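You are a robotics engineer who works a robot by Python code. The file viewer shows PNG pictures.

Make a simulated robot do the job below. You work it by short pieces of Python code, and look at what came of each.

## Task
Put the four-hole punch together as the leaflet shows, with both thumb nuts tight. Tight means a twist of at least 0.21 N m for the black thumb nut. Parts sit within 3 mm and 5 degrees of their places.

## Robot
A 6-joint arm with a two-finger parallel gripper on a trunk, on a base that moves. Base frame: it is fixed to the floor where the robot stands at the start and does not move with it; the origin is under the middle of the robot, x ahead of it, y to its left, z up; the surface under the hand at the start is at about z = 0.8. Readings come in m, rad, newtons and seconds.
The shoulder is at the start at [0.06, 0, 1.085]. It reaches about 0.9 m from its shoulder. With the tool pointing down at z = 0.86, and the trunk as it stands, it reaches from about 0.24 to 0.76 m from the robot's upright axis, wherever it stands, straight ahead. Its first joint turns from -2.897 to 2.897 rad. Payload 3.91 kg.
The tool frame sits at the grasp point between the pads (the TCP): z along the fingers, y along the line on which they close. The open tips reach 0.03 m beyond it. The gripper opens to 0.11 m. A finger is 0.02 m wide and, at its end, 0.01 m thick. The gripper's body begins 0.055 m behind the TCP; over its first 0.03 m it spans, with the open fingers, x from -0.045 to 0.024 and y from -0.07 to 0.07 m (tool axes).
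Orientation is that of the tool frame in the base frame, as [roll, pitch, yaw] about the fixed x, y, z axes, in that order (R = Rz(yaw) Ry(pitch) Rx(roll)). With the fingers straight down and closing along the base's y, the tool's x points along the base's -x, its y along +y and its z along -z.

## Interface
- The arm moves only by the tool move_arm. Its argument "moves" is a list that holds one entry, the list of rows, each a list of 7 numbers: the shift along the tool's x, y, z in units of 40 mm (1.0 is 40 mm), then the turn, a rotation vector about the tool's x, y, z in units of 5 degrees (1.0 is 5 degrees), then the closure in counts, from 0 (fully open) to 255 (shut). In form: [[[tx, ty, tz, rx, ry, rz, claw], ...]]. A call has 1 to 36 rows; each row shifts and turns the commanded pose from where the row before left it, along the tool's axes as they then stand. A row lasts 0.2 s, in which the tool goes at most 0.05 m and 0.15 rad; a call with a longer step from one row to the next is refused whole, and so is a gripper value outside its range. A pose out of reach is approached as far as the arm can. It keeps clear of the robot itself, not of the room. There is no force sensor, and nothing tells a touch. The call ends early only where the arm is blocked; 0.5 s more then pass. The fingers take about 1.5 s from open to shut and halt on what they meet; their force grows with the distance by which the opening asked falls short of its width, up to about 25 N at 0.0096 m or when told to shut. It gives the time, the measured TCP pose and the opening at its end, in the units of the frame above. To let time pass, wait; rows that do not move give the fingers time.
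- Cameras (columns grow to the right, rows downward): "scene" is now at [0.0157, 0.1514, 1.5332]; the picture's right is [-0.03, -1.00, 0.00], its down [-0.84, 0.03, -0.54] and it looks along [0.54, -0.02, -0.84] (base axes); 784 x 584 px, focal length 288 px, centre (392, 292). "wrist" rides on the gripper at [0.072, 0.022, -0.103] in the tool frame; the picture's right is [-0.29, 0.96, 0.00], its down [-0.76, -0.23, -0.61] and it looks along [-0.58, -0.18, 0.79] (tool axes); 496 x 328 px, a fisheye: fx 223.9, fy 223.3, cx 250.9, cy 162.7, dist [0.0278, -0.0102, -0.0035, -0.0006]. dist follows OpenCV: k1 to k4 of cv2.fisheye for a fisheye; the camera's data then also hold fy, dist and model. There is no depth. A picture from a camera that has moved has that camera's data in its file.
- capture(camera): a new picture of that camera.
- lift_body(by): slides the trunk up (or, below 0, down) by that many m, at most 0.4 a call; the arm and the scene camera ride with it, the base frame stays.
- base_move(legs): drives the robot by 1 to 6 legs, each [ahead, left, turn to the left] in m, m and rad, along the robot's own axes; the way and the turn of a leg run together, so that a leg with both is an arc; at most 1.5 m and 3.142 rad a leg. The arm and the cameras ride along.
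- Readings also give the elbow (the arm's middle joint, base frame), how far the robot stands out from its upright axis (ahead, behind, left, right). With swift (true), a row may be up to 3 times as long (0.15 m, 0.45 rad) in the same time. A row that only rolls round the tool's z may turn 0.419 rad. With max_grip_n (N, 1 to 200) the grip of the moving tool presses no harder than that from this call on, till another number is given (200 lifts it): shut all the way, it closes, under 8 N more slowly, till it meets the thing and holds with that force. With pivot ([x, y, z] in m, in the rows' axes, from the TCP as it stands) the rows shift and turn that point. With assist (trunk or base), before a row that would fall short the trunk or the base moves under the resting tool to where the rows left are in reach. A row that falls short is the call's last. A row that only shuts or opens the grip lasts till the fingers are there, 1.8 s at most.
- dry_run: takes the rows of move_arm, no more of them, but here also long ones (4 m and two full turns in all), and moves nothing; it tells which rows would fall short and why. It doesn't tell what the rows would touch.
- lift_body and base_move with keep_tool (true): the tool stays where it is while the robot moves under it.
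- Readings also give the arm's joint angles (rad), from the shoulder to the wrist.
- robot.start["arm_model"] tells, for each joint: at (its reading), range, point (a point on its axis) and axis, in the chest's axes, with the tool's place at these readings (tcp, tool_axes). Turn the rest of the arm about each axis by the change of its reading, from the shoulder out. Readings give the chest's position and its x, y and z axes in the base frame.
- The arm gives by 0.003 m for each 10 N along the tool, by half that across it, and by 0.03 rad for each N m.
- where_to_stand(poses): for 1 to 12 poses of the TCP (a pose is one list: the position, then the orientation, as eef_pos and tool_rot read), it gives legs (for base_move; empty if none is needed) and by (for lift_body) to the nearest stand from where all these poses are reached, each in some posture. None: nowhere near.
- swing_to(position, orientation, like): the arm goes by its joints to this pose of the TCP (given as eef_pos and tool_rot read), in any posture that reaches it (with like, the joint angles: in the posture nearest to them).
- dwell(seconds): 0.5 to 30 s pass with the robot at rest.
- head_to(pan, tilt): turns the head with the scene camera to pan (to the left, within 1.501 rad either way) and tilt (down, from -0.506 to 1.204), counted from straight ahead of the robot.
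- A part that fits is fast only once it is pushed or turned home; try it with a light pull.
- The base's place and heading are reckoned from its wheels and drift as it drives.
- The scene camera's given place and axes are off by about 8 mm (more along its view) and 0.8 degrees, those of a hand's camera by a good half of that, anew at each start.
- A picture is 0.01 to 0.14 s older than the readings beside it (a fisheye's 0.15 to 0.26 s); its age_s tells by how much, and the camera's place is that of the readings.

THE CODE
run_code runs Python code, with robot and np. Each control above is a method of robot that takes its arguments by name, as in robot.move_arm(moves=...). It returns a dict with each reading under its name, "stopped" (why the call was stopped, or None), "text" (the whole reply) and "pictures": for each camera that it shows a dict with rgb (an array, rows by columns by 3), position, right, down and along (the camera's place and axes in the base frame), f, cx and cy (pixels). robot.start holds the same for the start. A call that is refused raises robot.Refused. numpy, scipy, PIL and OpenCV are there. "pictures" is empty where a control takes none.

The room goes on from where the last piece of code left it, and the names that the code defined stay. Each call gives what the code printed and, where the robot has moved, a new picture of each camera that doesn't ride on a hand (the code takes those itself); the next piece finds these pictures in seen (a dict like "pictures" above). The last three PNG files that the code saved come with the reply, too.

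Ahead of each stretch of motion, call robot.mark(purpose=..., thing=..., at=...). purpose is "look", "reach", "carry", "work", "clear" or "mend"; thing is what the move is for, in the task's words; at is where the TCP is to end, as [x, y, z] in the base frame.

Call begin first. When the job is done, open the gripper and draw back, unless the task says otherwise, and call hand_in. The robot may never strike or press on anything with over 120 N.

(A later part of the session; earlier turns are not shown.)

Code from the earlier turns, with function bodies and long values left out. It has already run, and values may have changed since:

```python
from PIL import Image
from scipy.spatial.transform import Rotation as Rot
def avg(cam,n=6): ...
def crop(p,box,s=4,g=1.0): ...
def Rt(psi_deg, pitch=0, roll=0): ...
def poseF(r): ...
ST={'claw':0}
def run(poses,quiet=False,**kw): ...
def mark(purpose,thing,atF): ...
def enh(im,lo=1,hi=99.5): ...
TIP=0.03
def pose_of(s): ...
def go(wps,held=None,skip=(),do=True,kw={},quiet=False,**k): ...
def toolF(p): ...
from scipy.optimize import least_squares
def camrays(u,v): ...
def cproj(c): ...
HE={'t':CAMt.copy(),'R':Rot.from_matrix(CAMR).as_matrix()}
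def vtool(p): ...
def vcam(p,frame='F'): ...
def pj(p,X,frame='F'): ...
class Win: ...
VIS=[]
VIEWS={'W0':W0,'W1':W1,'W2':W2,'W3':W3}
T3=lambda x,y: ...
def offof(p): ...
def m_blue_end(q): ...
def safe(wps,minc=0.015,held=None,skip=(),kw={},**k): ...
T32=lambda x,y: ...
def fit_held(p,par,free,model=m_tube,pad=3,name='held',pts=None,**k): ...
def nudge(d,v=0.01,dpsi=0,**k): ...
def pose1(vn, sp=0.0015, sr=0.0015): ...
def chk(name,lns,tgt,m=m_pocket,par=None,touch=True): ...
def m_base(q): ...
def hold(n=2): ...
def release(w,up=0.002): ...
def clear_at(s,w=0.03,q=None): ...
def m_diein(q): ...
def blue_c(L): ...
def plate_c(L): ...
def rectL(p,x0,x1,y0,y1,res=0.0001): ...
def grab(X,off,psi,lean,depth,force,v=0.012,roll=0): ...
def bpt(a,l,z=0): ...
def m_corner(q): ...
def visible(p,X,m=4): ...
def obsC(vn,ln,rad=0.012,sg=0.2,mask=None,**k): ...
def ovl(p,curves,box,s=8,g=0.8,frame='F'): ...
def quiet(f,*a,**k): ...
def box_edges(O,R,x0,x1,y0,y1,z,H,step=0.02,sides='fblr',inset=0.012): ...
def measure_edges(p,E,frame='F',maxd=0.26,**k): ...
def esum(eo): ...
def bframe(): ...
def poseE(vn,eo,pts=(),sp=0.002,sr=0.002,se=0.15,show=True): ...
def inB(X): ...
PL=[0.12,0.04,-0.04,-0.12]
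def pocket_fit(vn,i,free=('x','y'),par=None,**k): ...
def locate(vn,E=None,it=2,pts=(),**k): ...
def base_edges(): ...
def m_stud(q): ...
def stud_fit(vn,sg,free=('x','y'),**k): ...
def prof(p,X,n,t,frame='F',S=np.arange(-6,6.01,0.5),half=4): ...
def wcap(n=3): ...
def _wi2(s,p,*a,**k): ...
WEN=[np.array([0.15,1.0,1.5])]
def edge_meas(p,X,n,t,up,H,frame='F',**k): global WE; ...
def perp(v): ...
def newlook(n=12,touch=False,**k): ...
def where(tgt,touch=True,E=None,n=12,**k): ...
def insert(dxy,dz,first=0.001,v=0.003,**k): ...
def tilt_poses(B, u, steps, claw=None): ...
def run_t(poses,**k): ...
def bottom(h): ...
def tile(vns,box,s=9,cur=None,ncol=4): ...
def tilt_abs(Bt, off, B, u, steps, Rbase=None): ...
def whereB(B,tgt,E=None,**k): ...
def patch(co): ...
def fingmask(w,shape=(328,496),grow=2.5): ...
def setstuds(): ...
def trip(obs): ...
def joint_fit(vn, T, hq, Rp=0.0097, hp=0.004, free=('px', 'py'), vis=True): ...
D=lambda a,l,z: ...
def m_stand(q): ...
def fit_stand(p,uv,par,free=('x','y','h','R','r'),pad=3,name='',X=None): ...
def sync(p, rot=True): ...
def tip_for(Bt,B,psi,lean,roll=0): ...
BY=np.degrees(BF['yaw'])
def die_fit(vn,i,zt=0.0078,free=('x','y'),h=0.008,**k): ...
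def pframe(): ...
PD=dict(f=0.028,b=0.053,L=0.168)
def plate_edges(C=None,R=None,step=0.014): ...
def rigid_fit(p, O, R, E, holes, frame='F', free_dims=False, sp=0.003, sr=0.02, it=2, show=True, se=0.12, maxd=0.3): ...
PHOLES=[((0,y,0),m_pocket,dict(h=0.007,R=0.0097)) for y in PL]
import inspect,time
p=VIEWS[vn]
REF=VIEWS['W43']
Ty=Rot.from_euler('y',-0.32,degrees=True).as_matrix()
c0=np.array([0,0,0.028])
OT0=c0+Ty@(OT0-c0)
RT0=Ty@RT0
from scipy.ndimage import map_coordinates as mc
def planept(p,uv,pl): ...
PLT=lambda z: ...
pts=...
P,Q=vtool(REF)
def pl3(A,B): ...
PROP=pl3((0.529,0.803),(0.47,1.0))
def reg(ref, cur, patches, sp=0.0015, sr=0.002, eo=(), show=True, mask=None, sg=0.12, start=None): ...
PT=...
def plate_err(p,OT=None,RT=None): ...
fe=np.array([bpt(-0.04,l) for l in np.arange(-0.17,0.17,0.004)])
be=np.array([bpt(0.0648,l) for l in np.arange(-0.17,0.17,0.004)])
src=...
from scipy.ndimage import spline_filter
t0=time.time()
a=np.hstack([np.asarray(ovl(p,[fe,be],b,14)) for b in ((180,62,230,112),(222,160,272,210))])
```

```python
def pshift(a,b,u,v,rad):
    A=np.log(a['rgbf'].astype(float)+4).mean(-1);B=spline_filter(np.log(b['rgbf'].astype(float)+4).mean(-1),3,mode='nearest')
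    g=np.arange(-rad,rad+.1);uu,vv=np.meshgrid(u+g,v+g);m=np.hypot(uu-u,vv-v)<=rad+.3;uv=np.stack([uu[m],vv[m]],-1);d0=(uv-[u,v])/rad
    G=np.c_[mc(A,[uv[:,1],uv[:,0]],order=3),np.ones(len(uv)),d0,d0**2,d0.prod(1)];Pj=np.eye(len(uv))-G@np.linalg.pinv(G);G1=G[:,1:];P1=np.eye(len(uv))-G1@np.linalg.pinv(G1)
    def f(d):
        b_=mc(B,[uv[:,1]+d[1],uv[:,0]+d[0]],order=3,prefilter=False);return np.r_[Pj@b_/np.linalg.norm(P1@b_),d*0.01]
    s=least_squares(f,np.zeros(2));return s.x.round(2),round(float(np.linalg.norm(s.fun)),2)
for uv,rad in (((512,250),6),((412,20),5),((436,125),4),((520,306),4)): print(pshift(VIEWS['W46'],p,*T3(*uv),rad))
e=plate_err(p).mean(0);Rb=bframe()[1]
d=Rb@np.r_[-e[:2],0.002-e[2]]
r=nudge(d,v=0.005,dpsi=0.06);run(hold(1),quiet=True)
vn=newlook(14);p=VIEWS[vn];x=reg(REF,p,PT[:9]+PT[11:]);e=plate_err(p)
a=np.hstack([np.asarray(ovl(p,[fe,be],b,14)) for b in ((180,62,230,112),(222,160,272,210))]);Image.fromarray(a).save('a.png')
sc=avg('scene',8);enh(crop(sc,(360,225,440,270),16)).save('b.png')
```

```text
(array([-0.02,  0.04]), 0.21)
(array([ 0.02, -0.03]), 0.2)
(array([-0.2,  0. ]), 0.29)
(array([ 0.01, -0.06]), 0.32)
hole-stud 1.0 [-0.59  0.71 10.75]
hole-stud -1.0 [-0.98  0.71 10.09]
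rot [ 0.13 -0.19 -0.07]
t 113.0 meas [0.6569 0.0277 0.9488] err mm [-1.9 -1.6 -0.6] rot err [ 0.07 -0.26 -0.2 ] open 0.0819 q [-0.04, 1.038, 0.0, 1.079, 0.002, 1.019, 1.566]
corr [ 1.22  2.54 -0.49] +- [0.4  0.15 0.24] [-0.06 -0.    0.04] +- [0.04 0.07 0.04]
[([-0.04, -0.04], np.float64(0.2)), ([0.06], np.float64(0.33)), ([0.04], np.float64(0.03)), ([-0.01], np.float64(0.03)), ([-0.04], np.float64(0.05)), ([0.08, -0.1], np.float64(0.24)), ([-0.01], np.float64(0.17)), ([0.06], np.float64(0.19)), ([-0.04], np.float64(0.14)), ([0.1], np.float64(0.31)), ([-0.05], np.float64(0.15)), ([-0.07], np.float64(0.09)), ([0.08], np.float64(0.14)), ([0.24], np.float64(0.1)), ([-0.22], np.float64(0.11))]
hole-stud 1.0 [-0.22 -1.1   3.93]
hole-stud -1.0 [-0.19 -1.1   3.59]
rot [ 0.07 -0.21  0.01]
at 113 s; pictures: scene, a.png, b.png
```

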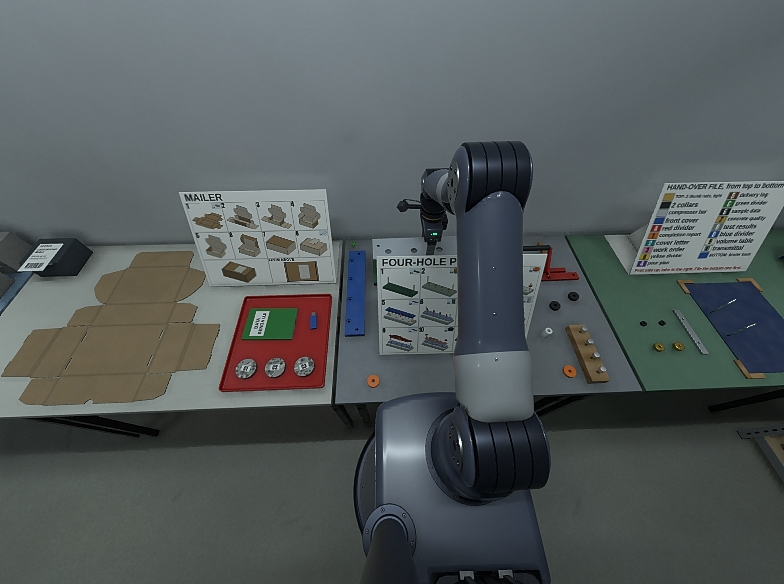

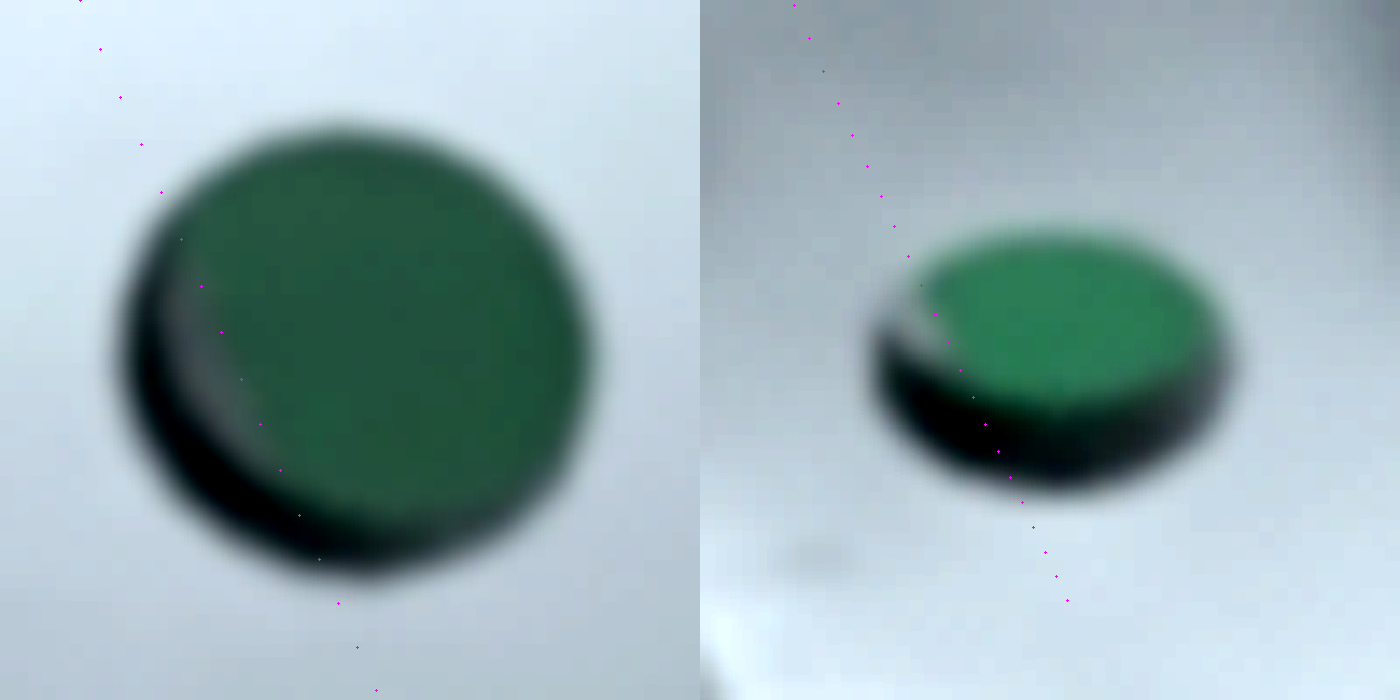

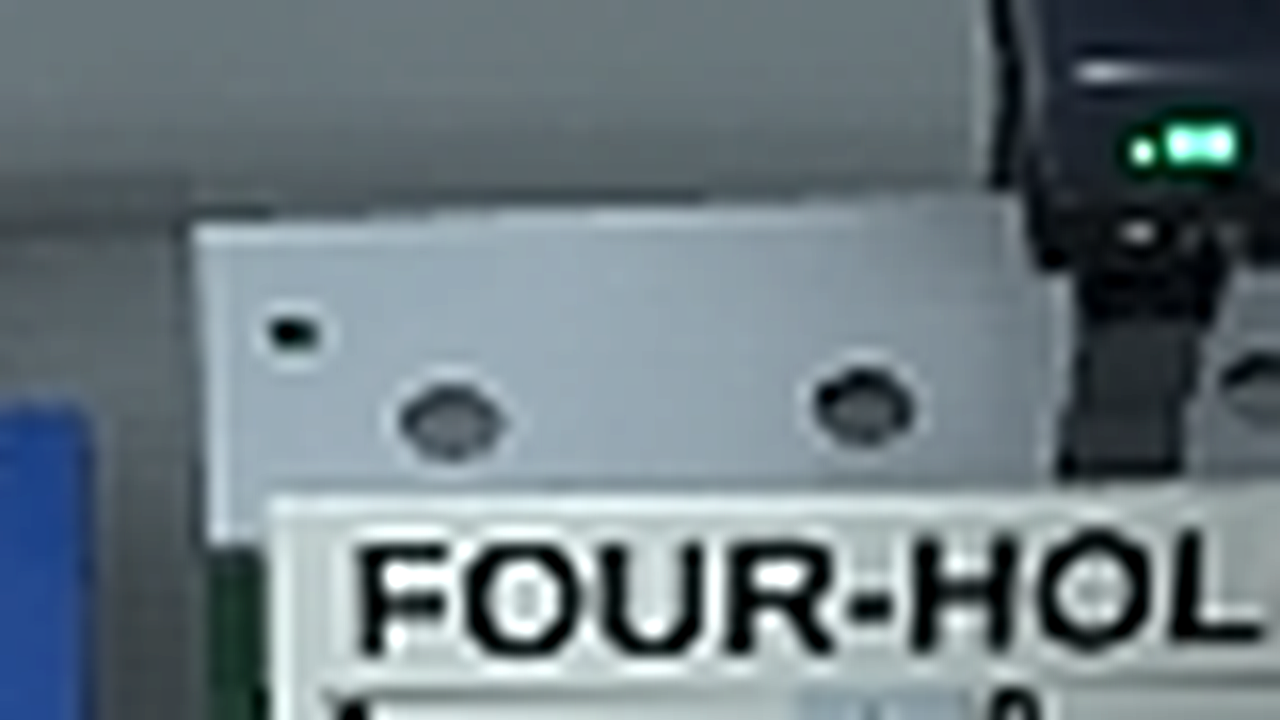

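```python
e=e.mean(0);d=Rb@np.r_[-e[0],-e[1]*0.8,0.0008-e[2]]
r=nudge(d,v=0.003,quiet=True);run(hold(1),quiet=True)
PT2=PT[:9]+PT[11:]
vn=newlook(14);p=VIEWS[vn];x=reg(REF,p,PT2);e=plate_err(p)
for uv,rad in (((512,250),6),((412,20),5)): print(pshift(VIEWS['W46'],p,*T3(*uv),rad))
```

```text
corr [ 1.77  3.13 -0.54] +- [0.4  0.15 0.24] [ 0.15 -0.05  0.1 ] +- [0.04 0.07 0.04]
[([0.02, 0.01], np.float64(0.2)), ([-0.07], np.float64(0.26)), ([0.0], np.float64(0.04)), ([-0.02], np.float64(0.03)), ([-0.05], np.float64(0.06)), ([-0.12, -0.2], np.float64(0.22)), ([0.11], np.float64(0.17)), ([0.02], np.float64(0.21)), ([-0.05], np.float64(0.15)), ([-0.01], np.float64(0.25)), ([0.05], np.float64(0.14)), ([-0.02], np.float64(0.11)), ([0.13], np.float64(0.15)), ([0.05], np.float64(0.14)), ([-0.37], np.float64(0.1))]
hole-stud 1.0 [ 1.   -0.58  1.09]
hole-stud -1.0 [ 1.02 -0.58  0.66]
rot [ 0.08 -0.18  0.  ]
(array([-0.  , -0.01]), 0.22)
(array([ 0.21, -0.11]), 0.21)
at 115 s; pictures: scene
```

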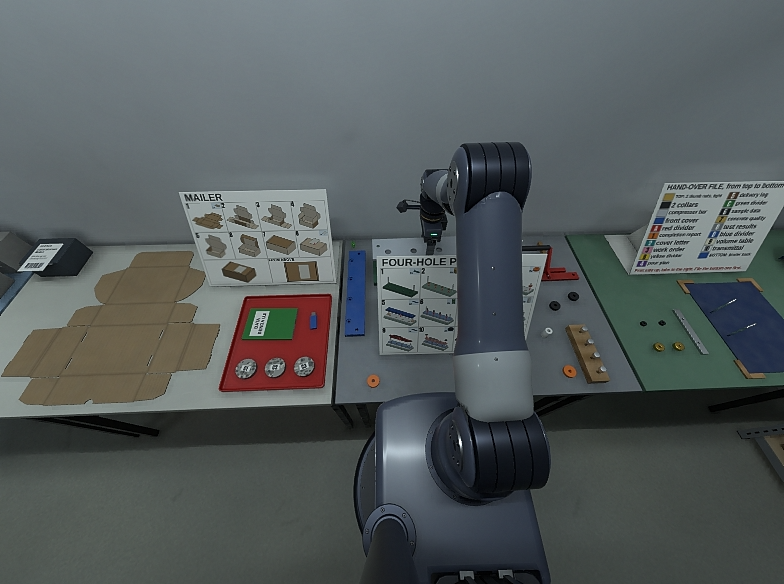

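```python
e=e.mean(0);d=Rb@np.r_[-e[0]*0.8,-e[1]*0.9,0]
r=insert(d[:2],0.0048,first=0.0005,v=0.002)
vn=newlook(14);p=VIEWS[vn];x=reg(REF,p,PT2);e=plate_err(p)
for uv,rad in (((512,250),6),((412,20),5),((520,306),4)): print(pshift(VIEWS['W46'],p,*T3(*uv),rad))
sc=avg('scene',8);enh(crop(sc,(360,225,440,270),16)).save('b.png')
crop(p,(0,0,496,328),3,0.8).save('a.png')
```

```text
corr [ 0.94  1.93 -0.96] +- [0.41 0.17 0.24] [0.09 0.03 0.01] +- [0.05 0.08 0.04]
[([-0.09, 0.12], np.float64(0.22)), ([-0.04], np.float64(0.26)), ([0.0], np.float64(0.04)), ([0.03], np.float64(0.06)), ([0.01], np.float64(0.05)), ([0.01, -0.18], np.float64(0.23)), ([-0.07], np.float64(0.16)), ([0.16], np.float64(0.21)), ([0.11], np.float64(0.21)), ([-0.22], np.float64(0.21)), ([-0.14], np.float64(0.2)), ([-0.1], np.float64(0.09)), ([-0.06], np.float64(0.08)), ([0.11], np.float64(0.11)), ([0.07], np.float64(0.12))]
hole-stud 1.0 [ 0.39  0.79 -4.53]
hole-stud -1.0 [-0.02  0.79 -4.94]
rot [ 0.08 -0.18 -0.08]
(array([-0.09,  0.03]), 0.2)
(array([ 0.12, -0.08]), 0.22)
(array([-0.  , -0.02]), 0.27)
at 116 s; pictures: scene, b.png, a.png
```

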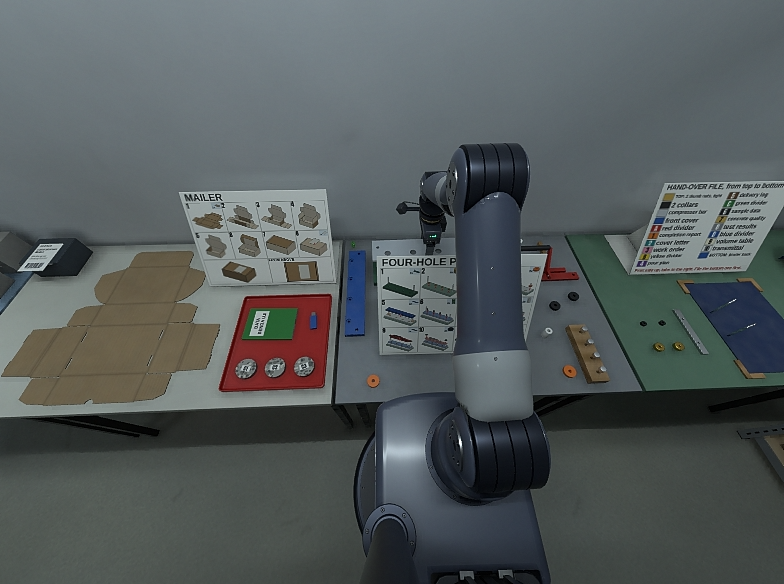

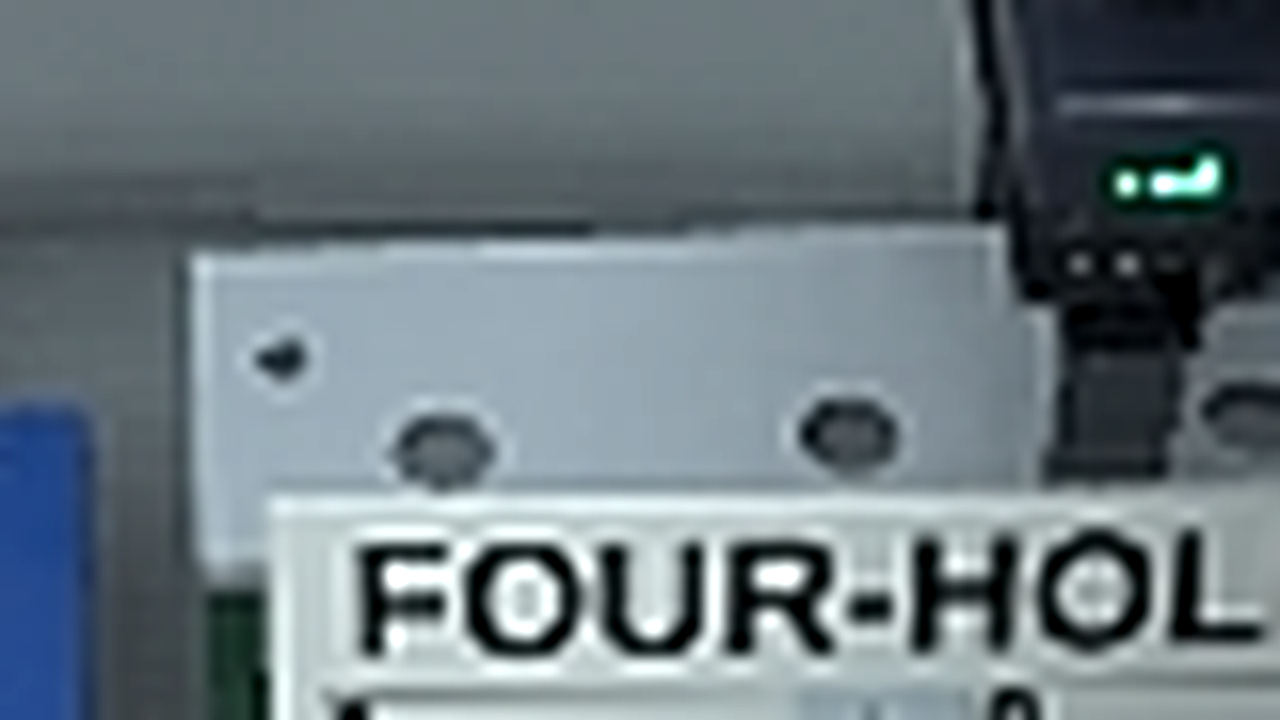

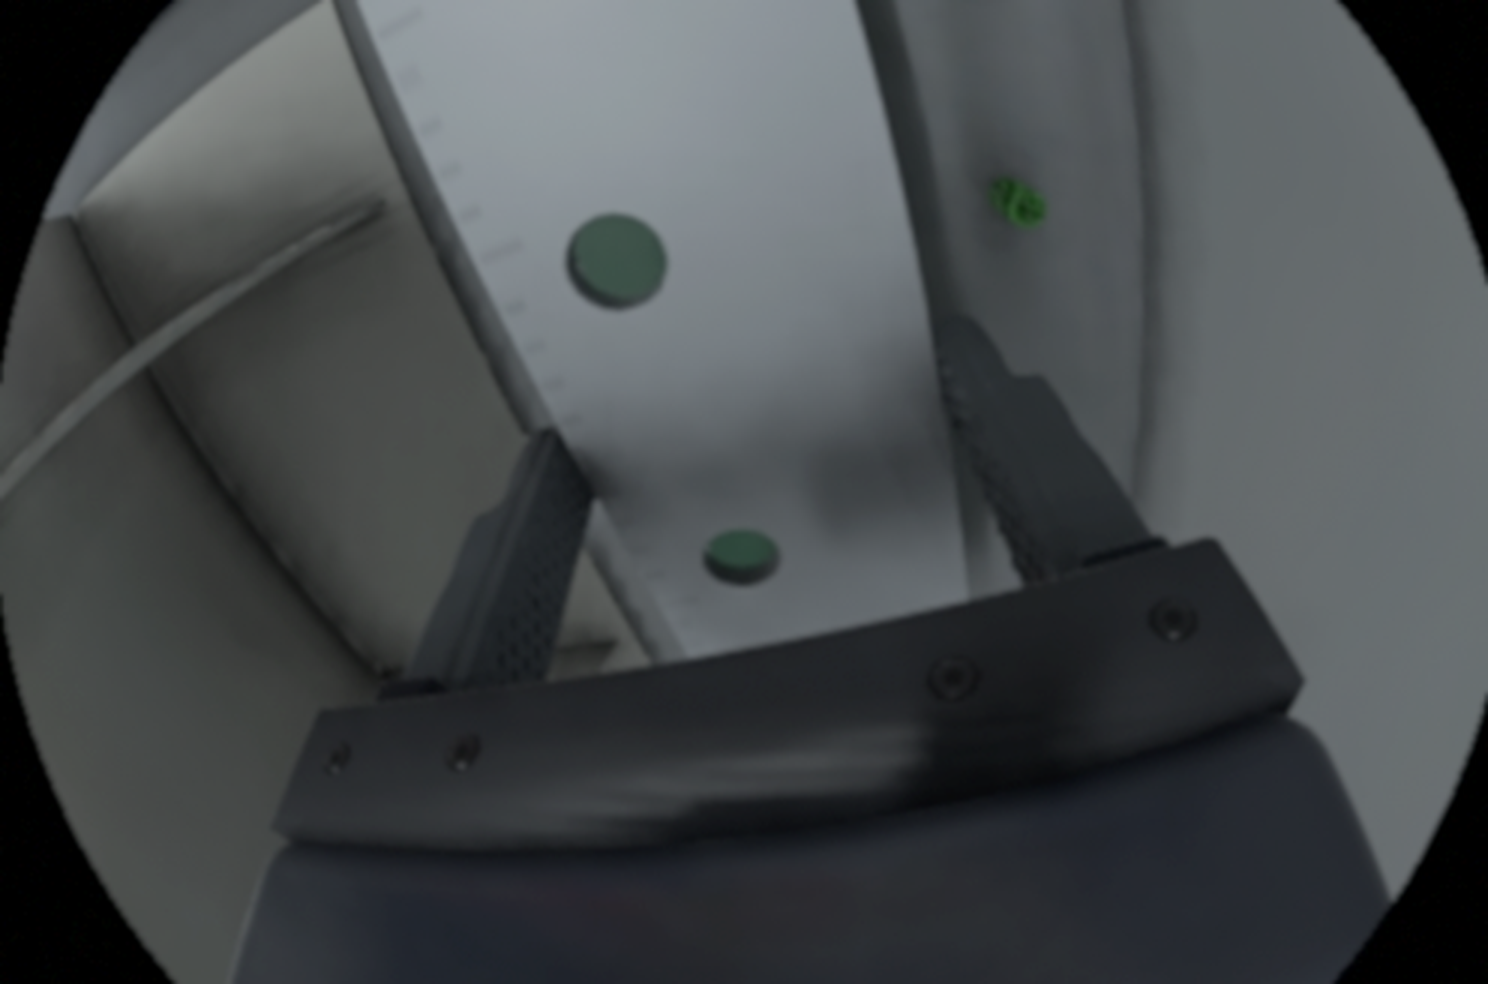

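```python
mark('carry','silver plate',bpt(0.0144,0,0.031))
e=e.mean(0);d=Rb@np.r_[-e[0],-e[1]*0.7,0]
r=insert(d[:2],0.035,first=0.003,v=0.007)
vn=newlook(10);p=VIEWS[vn];x=reg(REF,p,PT2[:-1],show=False);e=plate_err(p)
sh=[pshift(VIEWS['W46'],p,*T3(*uv),rad) for uv,rad in (((512,250),6),((412,20),5),((520,306),4))];print(sh)
WEN[0]=np.array([1,0.5,0.5]);OT,RT,dm=rigid_fit(p,OT0,RT0,plate_edges,PHOLES,frame='T',sr=0.01);print(OT*1000,Rot.from_matrix(RT).as_euler('xyz',degrees=True));VIS.clear()
crop(p,(0,0,496,328),3,0.8).save('a.png')
```

```text
hole-stud 1.0 [  1.43  -0.74 -22.1 ]
hole-stud -1.0 [  0.95  -0.73 -22.81]
rot [ 0.14 -0.66 -0.09]
[(array([-0.46,  0.29]), 0.21), (array([-0.31,  0.01]), 0.24), (array([-0.35,  0.17]), 0.35)]
O [ 0.0007 -0.0145  0.0222] +- [0.05 0.1  0.1 ] rot +- [0.09 0.34 0.04] dims [0. 0.] edges {'b': (5, 0.05), 'f': (7, 0.04)} holes [ 0.07 -0.13  0.04  0.15] [np.float64(9.88), np.float64(9.86)]
[  0.6997 -14.4667  22.2185] [179.7837   1.4579  90.0197]
at 117 s; pictures: scene, a.png
```

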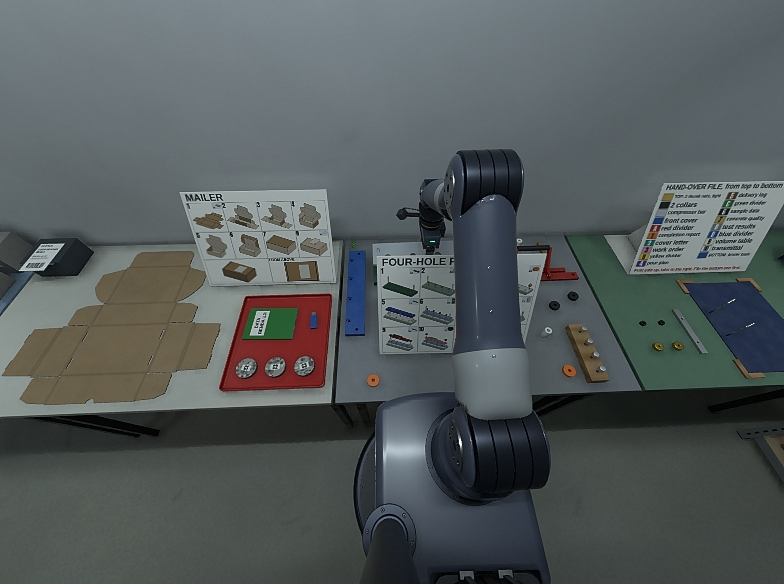

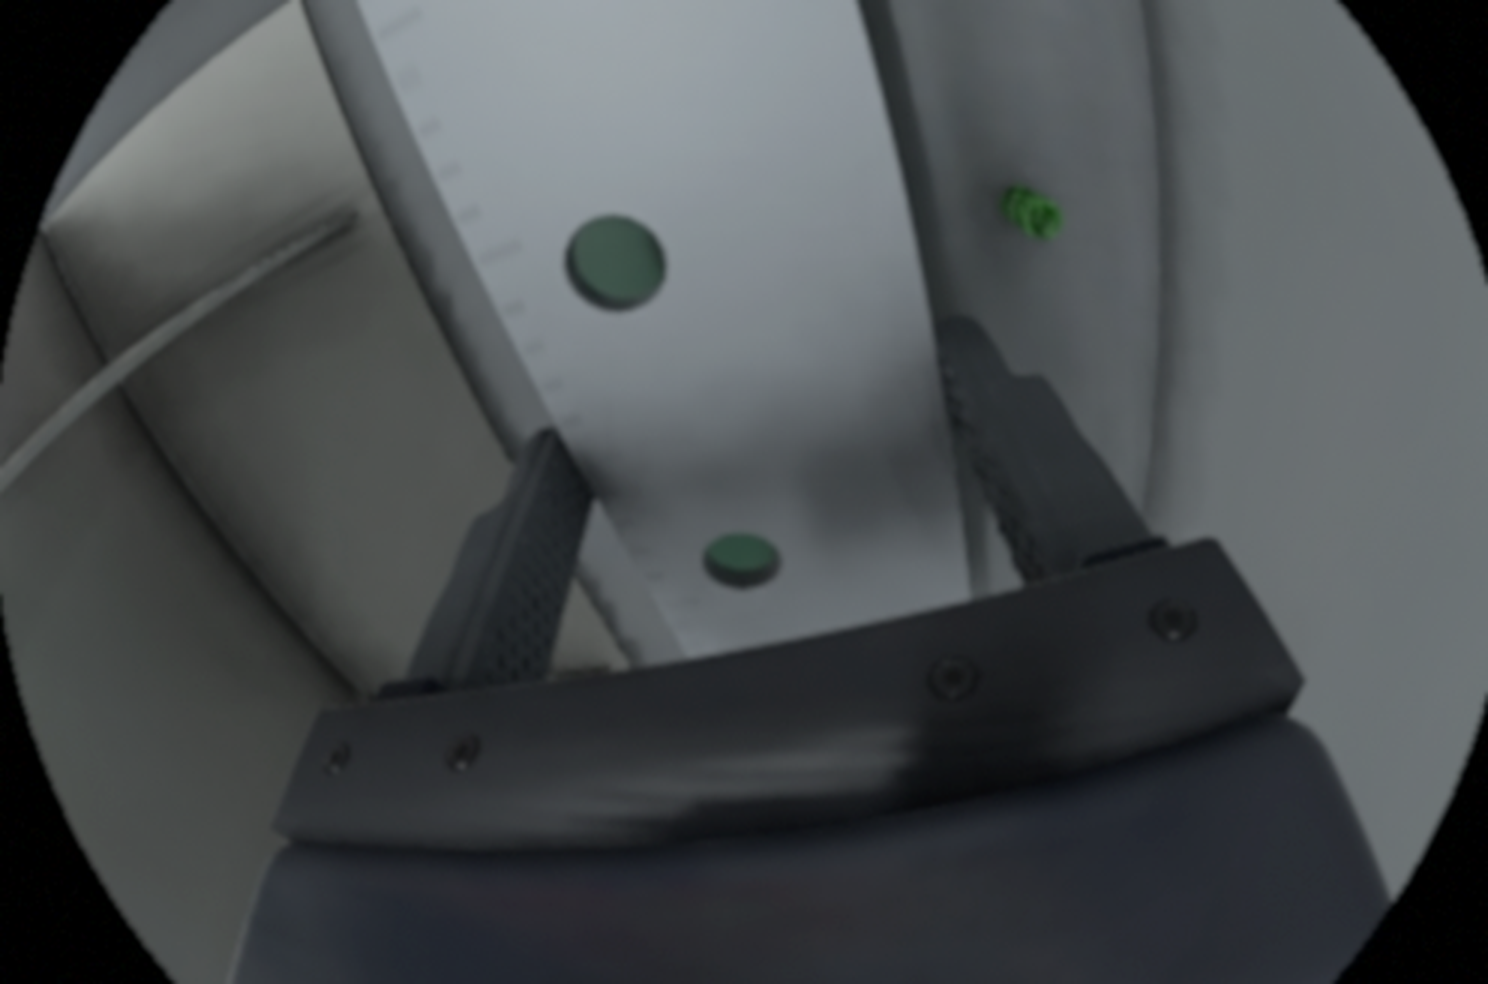

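```python
r=ST['r'];mp,mR=poseF(r);print(r['text']);print('cmd',ST['p'],'meas',mp,(mp-ST['p'])*1000,Rot.from_matrix(mR@ST['R'].T).as_rotvec(degrees=True))
print('off',offof(p)*1000,p['V'])
x=reg(REF,p,PT2[:-1]);e=plate_err(p,OT,RT)
sc=avg('scene',8);enh(crop(sc,(360,225,560,275),8)).save('b.png')
```

```text
time_s: 117.5
eef_pos: [0.6574, 0.2678, 0.9198]
tool_rot: [3.131, -0.003, 1.987]
opening: 0.0821
joint angles: [-0.042, 1.096, 0.0, 1.07, 0.002, 0.965, 1.569]
elbow: [0.4168, 0.1627, 1.3405]
joints allow a turn about the tool's z of: [1.396, -4.538]
trunk travel left (down, up): [-0.585, 0.005]
robot x, y, heading: [0.0794, 0.0127, 0.375]
stands out: [0.689, 0.296, 0.296, 0.296]
chest position: [0.0766, 0.0133, 1.1457]
chest axes: [[0.9308, 0.3655, 0.0005], [-0.3655, 0.9308, -0.0005], [-0.0006, 0.0003, 1.0]]
head pan, tilt: [-0.03, 0.998]
cmd [0.658  0.0301 0.9066] meas [0.6581 0.0268 0.9198] [ 0.1085 -3.3112 13.1853] [ 0.1981 -0.5989 -0.2621]
off [ 1.3797 -1.2784 16.2174] [ 0.0021  0.0012  0.0025  0.0023 -0.0007  0.002 ]
corr [2.08 1.25 2.51] +- [0.42 0.17 0.24] [ 0.13 -0.04  0.11] +- [0.05 0.08 0.05]
[([-0.0, 0.33], np.float64(0.2)), ([0.07], np.float64(0.34)), ([-0.02], np.float64(0.05)), ([0.0], np.float64(0.06)), ([-0.04], np.float64(0.07)), ([-0.01], np.float64(0.95)), ([-0.02], np.float64(0.16)), ([0.01], np.float64(0.17)), ([0.04], np.float64(0.18)), ([-0.07], np.float64(0.21)), ([-0.1], np.float64(0.22)), ([-0.1], np.float64(0.1)), ([-0.03], np.float64(0.12)), ([0.05], np.float64(0.12))]
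hole-stud 1.0 [  1.63  -0.56 -20.63]
hole-stud -1.0 [  1.17  -0.56 -20.14]
rot [-0.1  -2.27 -0.09]
at 117 s; pictures: b.png
```

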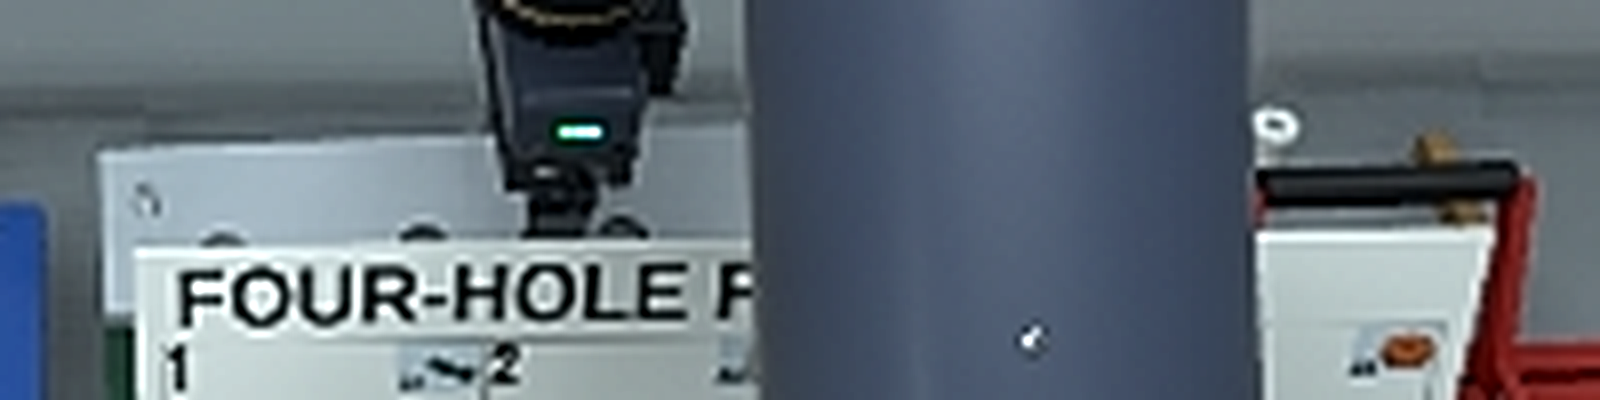

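```python
mark('mend','silver plate',bpt(0.0144,0,0.105))
r=nudge(Rb@[-0.0004,0.0002,0.0155],v=0.008);run(hold(1),quiet=True)
vn=newlook(14);p=VIEWS[vn];x=reg(REF,p,PT2[:5]+PT2[6:-1],show=False)
OT,RT,dm=rigid_fit(p,OT0,RT0,plate_edges,PHOLES,frame='T',sr=0.01);print(OT*1000,Rot.from_matrix(RT).as_euler('xyz',degrees=True));VIS.clear()
e=plate_err(p,OT,RT);print('off',offof(p)*1000)
sh=[pshift(VIEWS['W46'],p,*T3(*uv),rad) for uv,rad in (((512,250),6),((412,20),5),((520,306),4))];print(sh)
```

```text
t 118.5 meas [0.6558 0.0262 0.9233] err mm [-1.8 -4.1  1.2] rot err [-0.    0.03 -0.26] open 0.082 q [-0.04, 1.086, 0.0, 1.079, 0.002, 0.976, 1.567]
O [ 0.0007 -0.0146  0.0192] +- [0.05 0.1  0.11] rot +- [0.08 0.38 0.04] dims [-0.  0.] edges {'b': (5, 0.05), 'f': (7, 0.05)} holes [ 0.16 -0.09 -0.02  0.06] [np.float64(9.82), np.float64(9.74)]
[  0.6851 -14.5579  19.2474] [179.8041   3.0544  89.9711]
hole-stud 1.0 [ -0.43  -1.24 -18.34]
hole-stud -1.0 [ -0.55  -1.24 -17.9 ]
rot [-0.08 -3.19 -0.02]
off [-0.1506 -2.2376 -0.559 ]
[(array([-2.05,  1.65]), 0.21), (array([-2.68,  0.26]), 0.24), (array([-1.57,  1.68]), 0.35)]
at 119 s; pictures: scene
```

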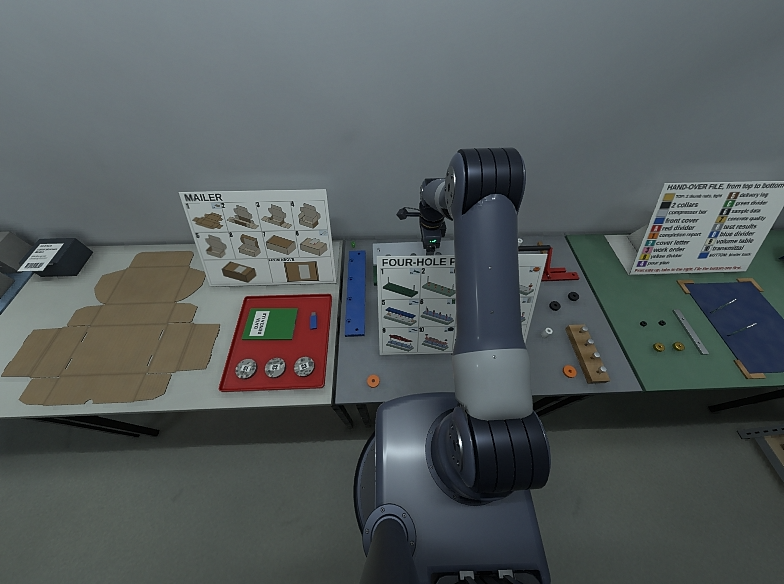

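```python
pe=lambda O_,R_:[np.array([O_+R_@[x_,y_,0] for y_ in np.arange(-0.1,0.1,0.003)]) for x_ in (-PD['f'],PD['b'])]
rows=[]
for v,(O_,R_) in ((VIEWS['W46'],(OT0,RT0)),(p,(OT,RT))):
    rows.append(np.hstack([np.asarray(ovl(v,pe(O_,R_),b,9,frame='T')) for b in ((160,125,240,205),(290,85,370,165))]))
Image.fromarray(np.vstack(rows)).save('a.png')
eo=measure_edges(p,plate_edges(OT,RT),'T',rng=0.002,maxd=0.3);print([(e['nm'],round(e['X'][0],3),round(e['d']*1000,2)) for e in eo])
```

```text
[('f', np.float64(-0.057), np.float64(0.13)), ('f', np.float64(0.029), np.float64(-0.06)), ('f', np.float64(0.044), np.float64(-0.02)), ('f', np.float64(0.058), np.float64(-0.02)), ('f', np.float64(0.072), np.float64(-0.01)), ('f', np.float64(0.087), np.float64(0.01)), ('f', np.float64(0.101), np.float64(0.02)), ('b', np.float64(-0.057), np.float64(-0.05)), ('b', np.float64(-0.042), np.float64(0.05)), ('b', np.float64(-0.028), np.float64(0.11)), ('b', np.float64(0.029), np.float64(0.03)), ('b', np.float64(0.044), np.float64(-0.0)), ('b', np.float64(0.058), np.float64(-0.0))]
at 119 s; pictures: a.png
```

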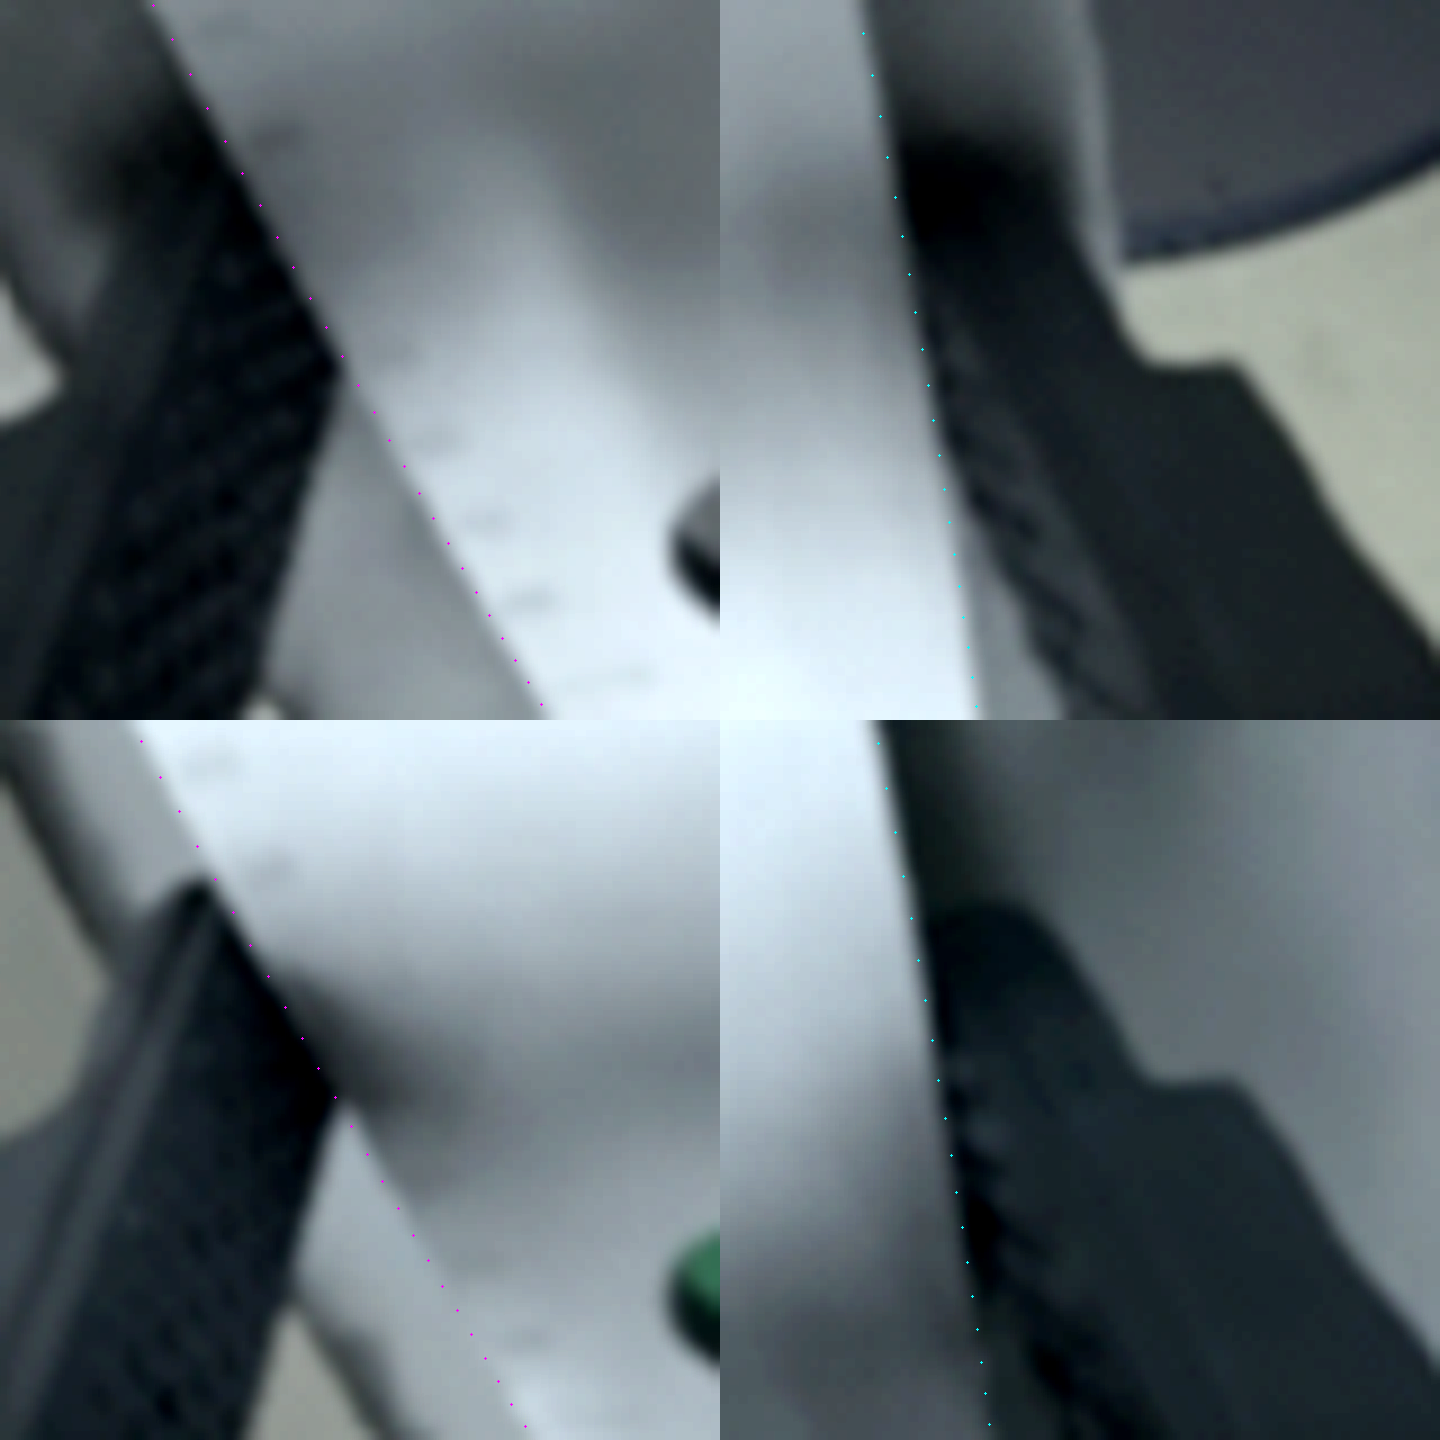

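```python
def pmeas(n=14):
    global vn,p,OT,RT
    vn=newlook(n);p=VIEWS[vn];x=reg(REF,p,PT3,show=False)
    OT,RT,dm=rigid_fit(p,OT,RT,plate_edges,PHOLES,frame='T',sr=0.03,show=False);VIS.clear()
    print('in hand',(OT*1000).round(2),Rot.from_matrix(RT).as_euler('xyz',degrees=True).round(2),'off',(offof(p)*1000).round(2))
    return plate_err(p,OT,RT)
PT3=PT2[:5]+PT2[6:-1]
OT,RT,dm=rigid_fit(p,OT,RT,plate_edges,PHOLES,frame='T',sr=0.03);VIS.clear();e=plate_err(p,OT,RT).mean(0)
rv=Rot.from_matrix(Rb.T@vtool(p)[1]@RT).as_rotvec(degrees=True)
B=OT+RT@[0.025,0,-0.007];Bw=ST['p']+ST['R']@B
s=tip_for(Bw+Rb@[-e[0],-e[1]*0.9,-0.0192-e[2]],B,ST['s'][3],0,-rv[1]*0.92);print(np.round(s,4),ST['s'])
r=go([s],w=0.025,v=0.002,quiet=True);run(hold(1),quiet=True)
e=pmeas()
```

```text
O [ 0.0007 -0.0146  0.0192] +- [0.05 0.09 0.11] rot +- [0.09 0.37 0.04] dims [0. 0.] edges {'b': (6, 0.07), 'f': (7, 0.06)} holes [ 0.05 -0.09 -0.01  0.12] [np.float64(9.85), np.float64(9.76)]
hole-stud 1.0 [ -0.45  -1.2  -18.08]
hole-stud -1.0 [ -0.53  -1.2  -17.65]
rot [-0.08 -3.55 -0.01]
[  0.6577   0.0314   0.8914 -87.3781   0.       3.2666] [  0.6575   0.0303   0.8921 -87.3781   0.       0.    ]
in hand [  0.78 -14.55  19.04] [179.81   3.07  89.96] off [ 0.16 -2.64 -0.13]
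hole-stud 1.0 [  0.45  -0.49 -19.  ]
hole-stud -1.0 [  0.12  -0.49 -18.53]
rot [-0.09 -0.2  -0.06]
at 120 s; pictures: scene
```

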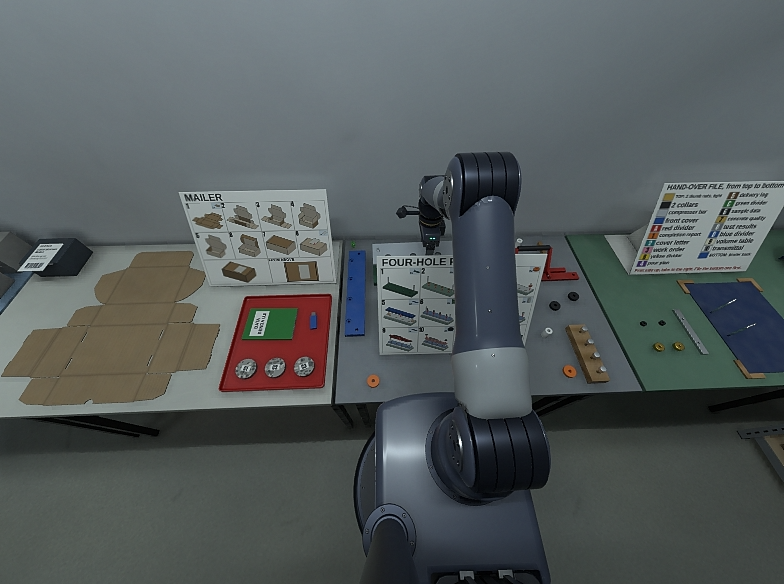

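```python
e=e.mean(0);d=Rb@np.r_[-e[0]*0.8,-e[1],0]
r=insert(d[:2],0.0042,first=0.0006,v=0.002)
e=pmeas()
```

```text
in hand [  0.75 -14.55  19.09] [179.84   2.92  90.  ] off [-0.11 -2.47  2.04]
hole-stud 1.0 [  0.     0.14 -21.09]
hole-stud -1.0 [ -0.47   0.14 -20.71]
rot [-0.07 -0.12 -0.09]
at 121 s; pictures: scene
```

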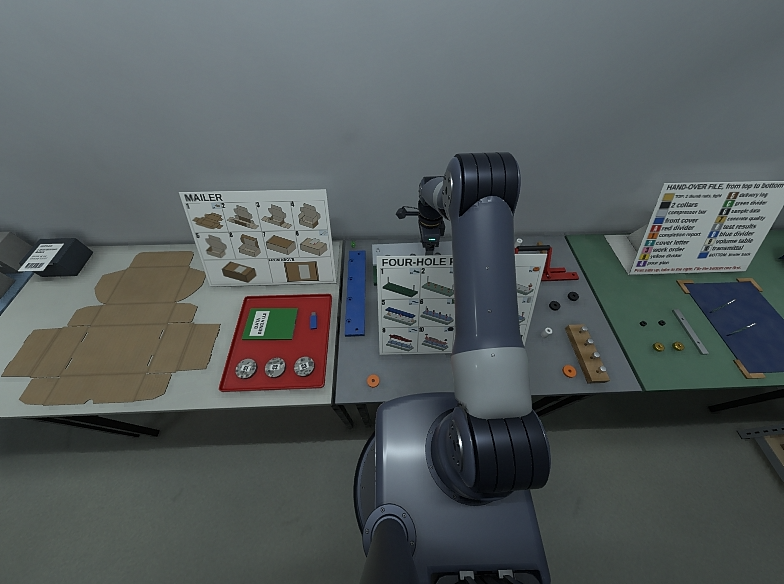

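```python
def wiggle(rad,dz=0,n=6,ph=0,turns=1,end=(0,0),pre=0):
    s=ST['s'].copy();out=[]
    for i in range(int(n*turns)):
        th=ph+2*np.pi*i/n;t=s.copy();t[:3]+=[rad*np.cos(th),rad*np.sin(th),-pre*(i+1)/(n*turns)];out.append((*pose_of(t),ST['claw']))
    s[:2]+=end;s[2]-=pre;out.append((*pose_of(s),ST['claw']))
    if dz: s[2]-=dz;out.append((*pose_of(s),ST['claw']))
    r=run(out+out[-1:],quiet=True);ST['s']=s;return r
r=wiggle(0.0011,dz=0.002,end=(0.0002,0))
e=pmeas()
```

```text
in hand [  0.76 -14.57  19.1 ] [179.84   3.24  89.97] off [ 1.13 -2.15  0.39]
hole-stud 1.0 [  1.47   0.41 -24.58]
hole-stud -1.0 [  1.08   0.41 -24.44]
rot [-0.03  0.09 -0.07]
at 123 s; pictures: scene
```

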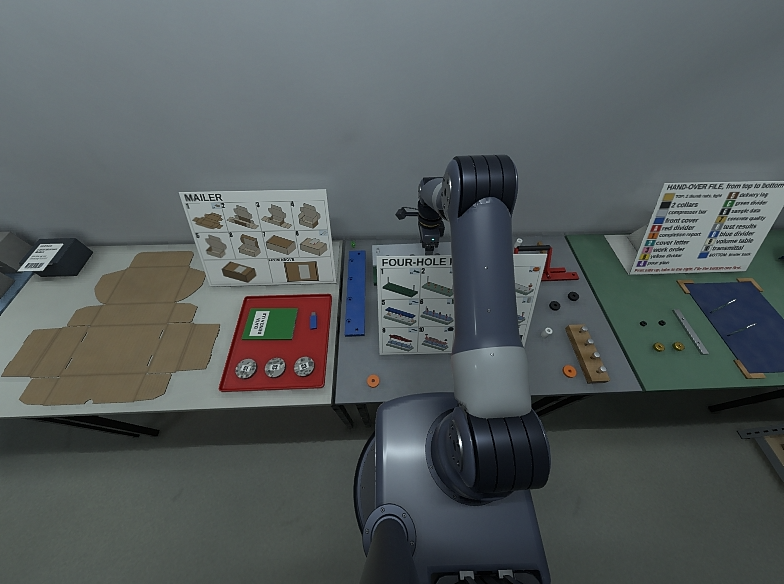

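```python
mark('carry','silver plate',bpt(0.0144,0,0.027))
r=insert((Rb@[-0.0005,-0.0003,0])[:2],0.015,first=0.003,v=0.005)
e=pmeas(8)
if abs(offof(p)[2])<0.003:
    dz=0.095+e[:,2].mean()-0.012;print('dz',dz)
    r=insert((0,0),dz,first=0.004,v=0.008)
    PT3=[PT[0],PT[1],PT[3],PT[7],PT[8],PT[11],PT[13],PT[14]]
    e=pmeas(12)
crop(p,(0,0,496,328),3,0.8).save('a.png')
```

```text
in hand [  0.84 -14.64  18.85] [179.79   4.4   89.93] off [ 0.12 -1.65 -0.69]
hole-stud 1.0 [  0.04   0.76 -40.28]
hole-stud -1.0 [ -0.29   0.76 -39.36]
rot [-0.18 -1.17 -0.06]
dz 0.04318332654570024
in hand [  0.74 -14.76  19.03] [179.85   5.5   89.87] off [ 0.16 -2.13 -0.21]
hole-stud 1.0 [ -0.24   0.2  -82.14]
hole-stud -1.0 [ -0.     0.2  -82.26]
rot [ 0.02 -2.27  0.04]
at 126 s; pictures: scene, a.png
```

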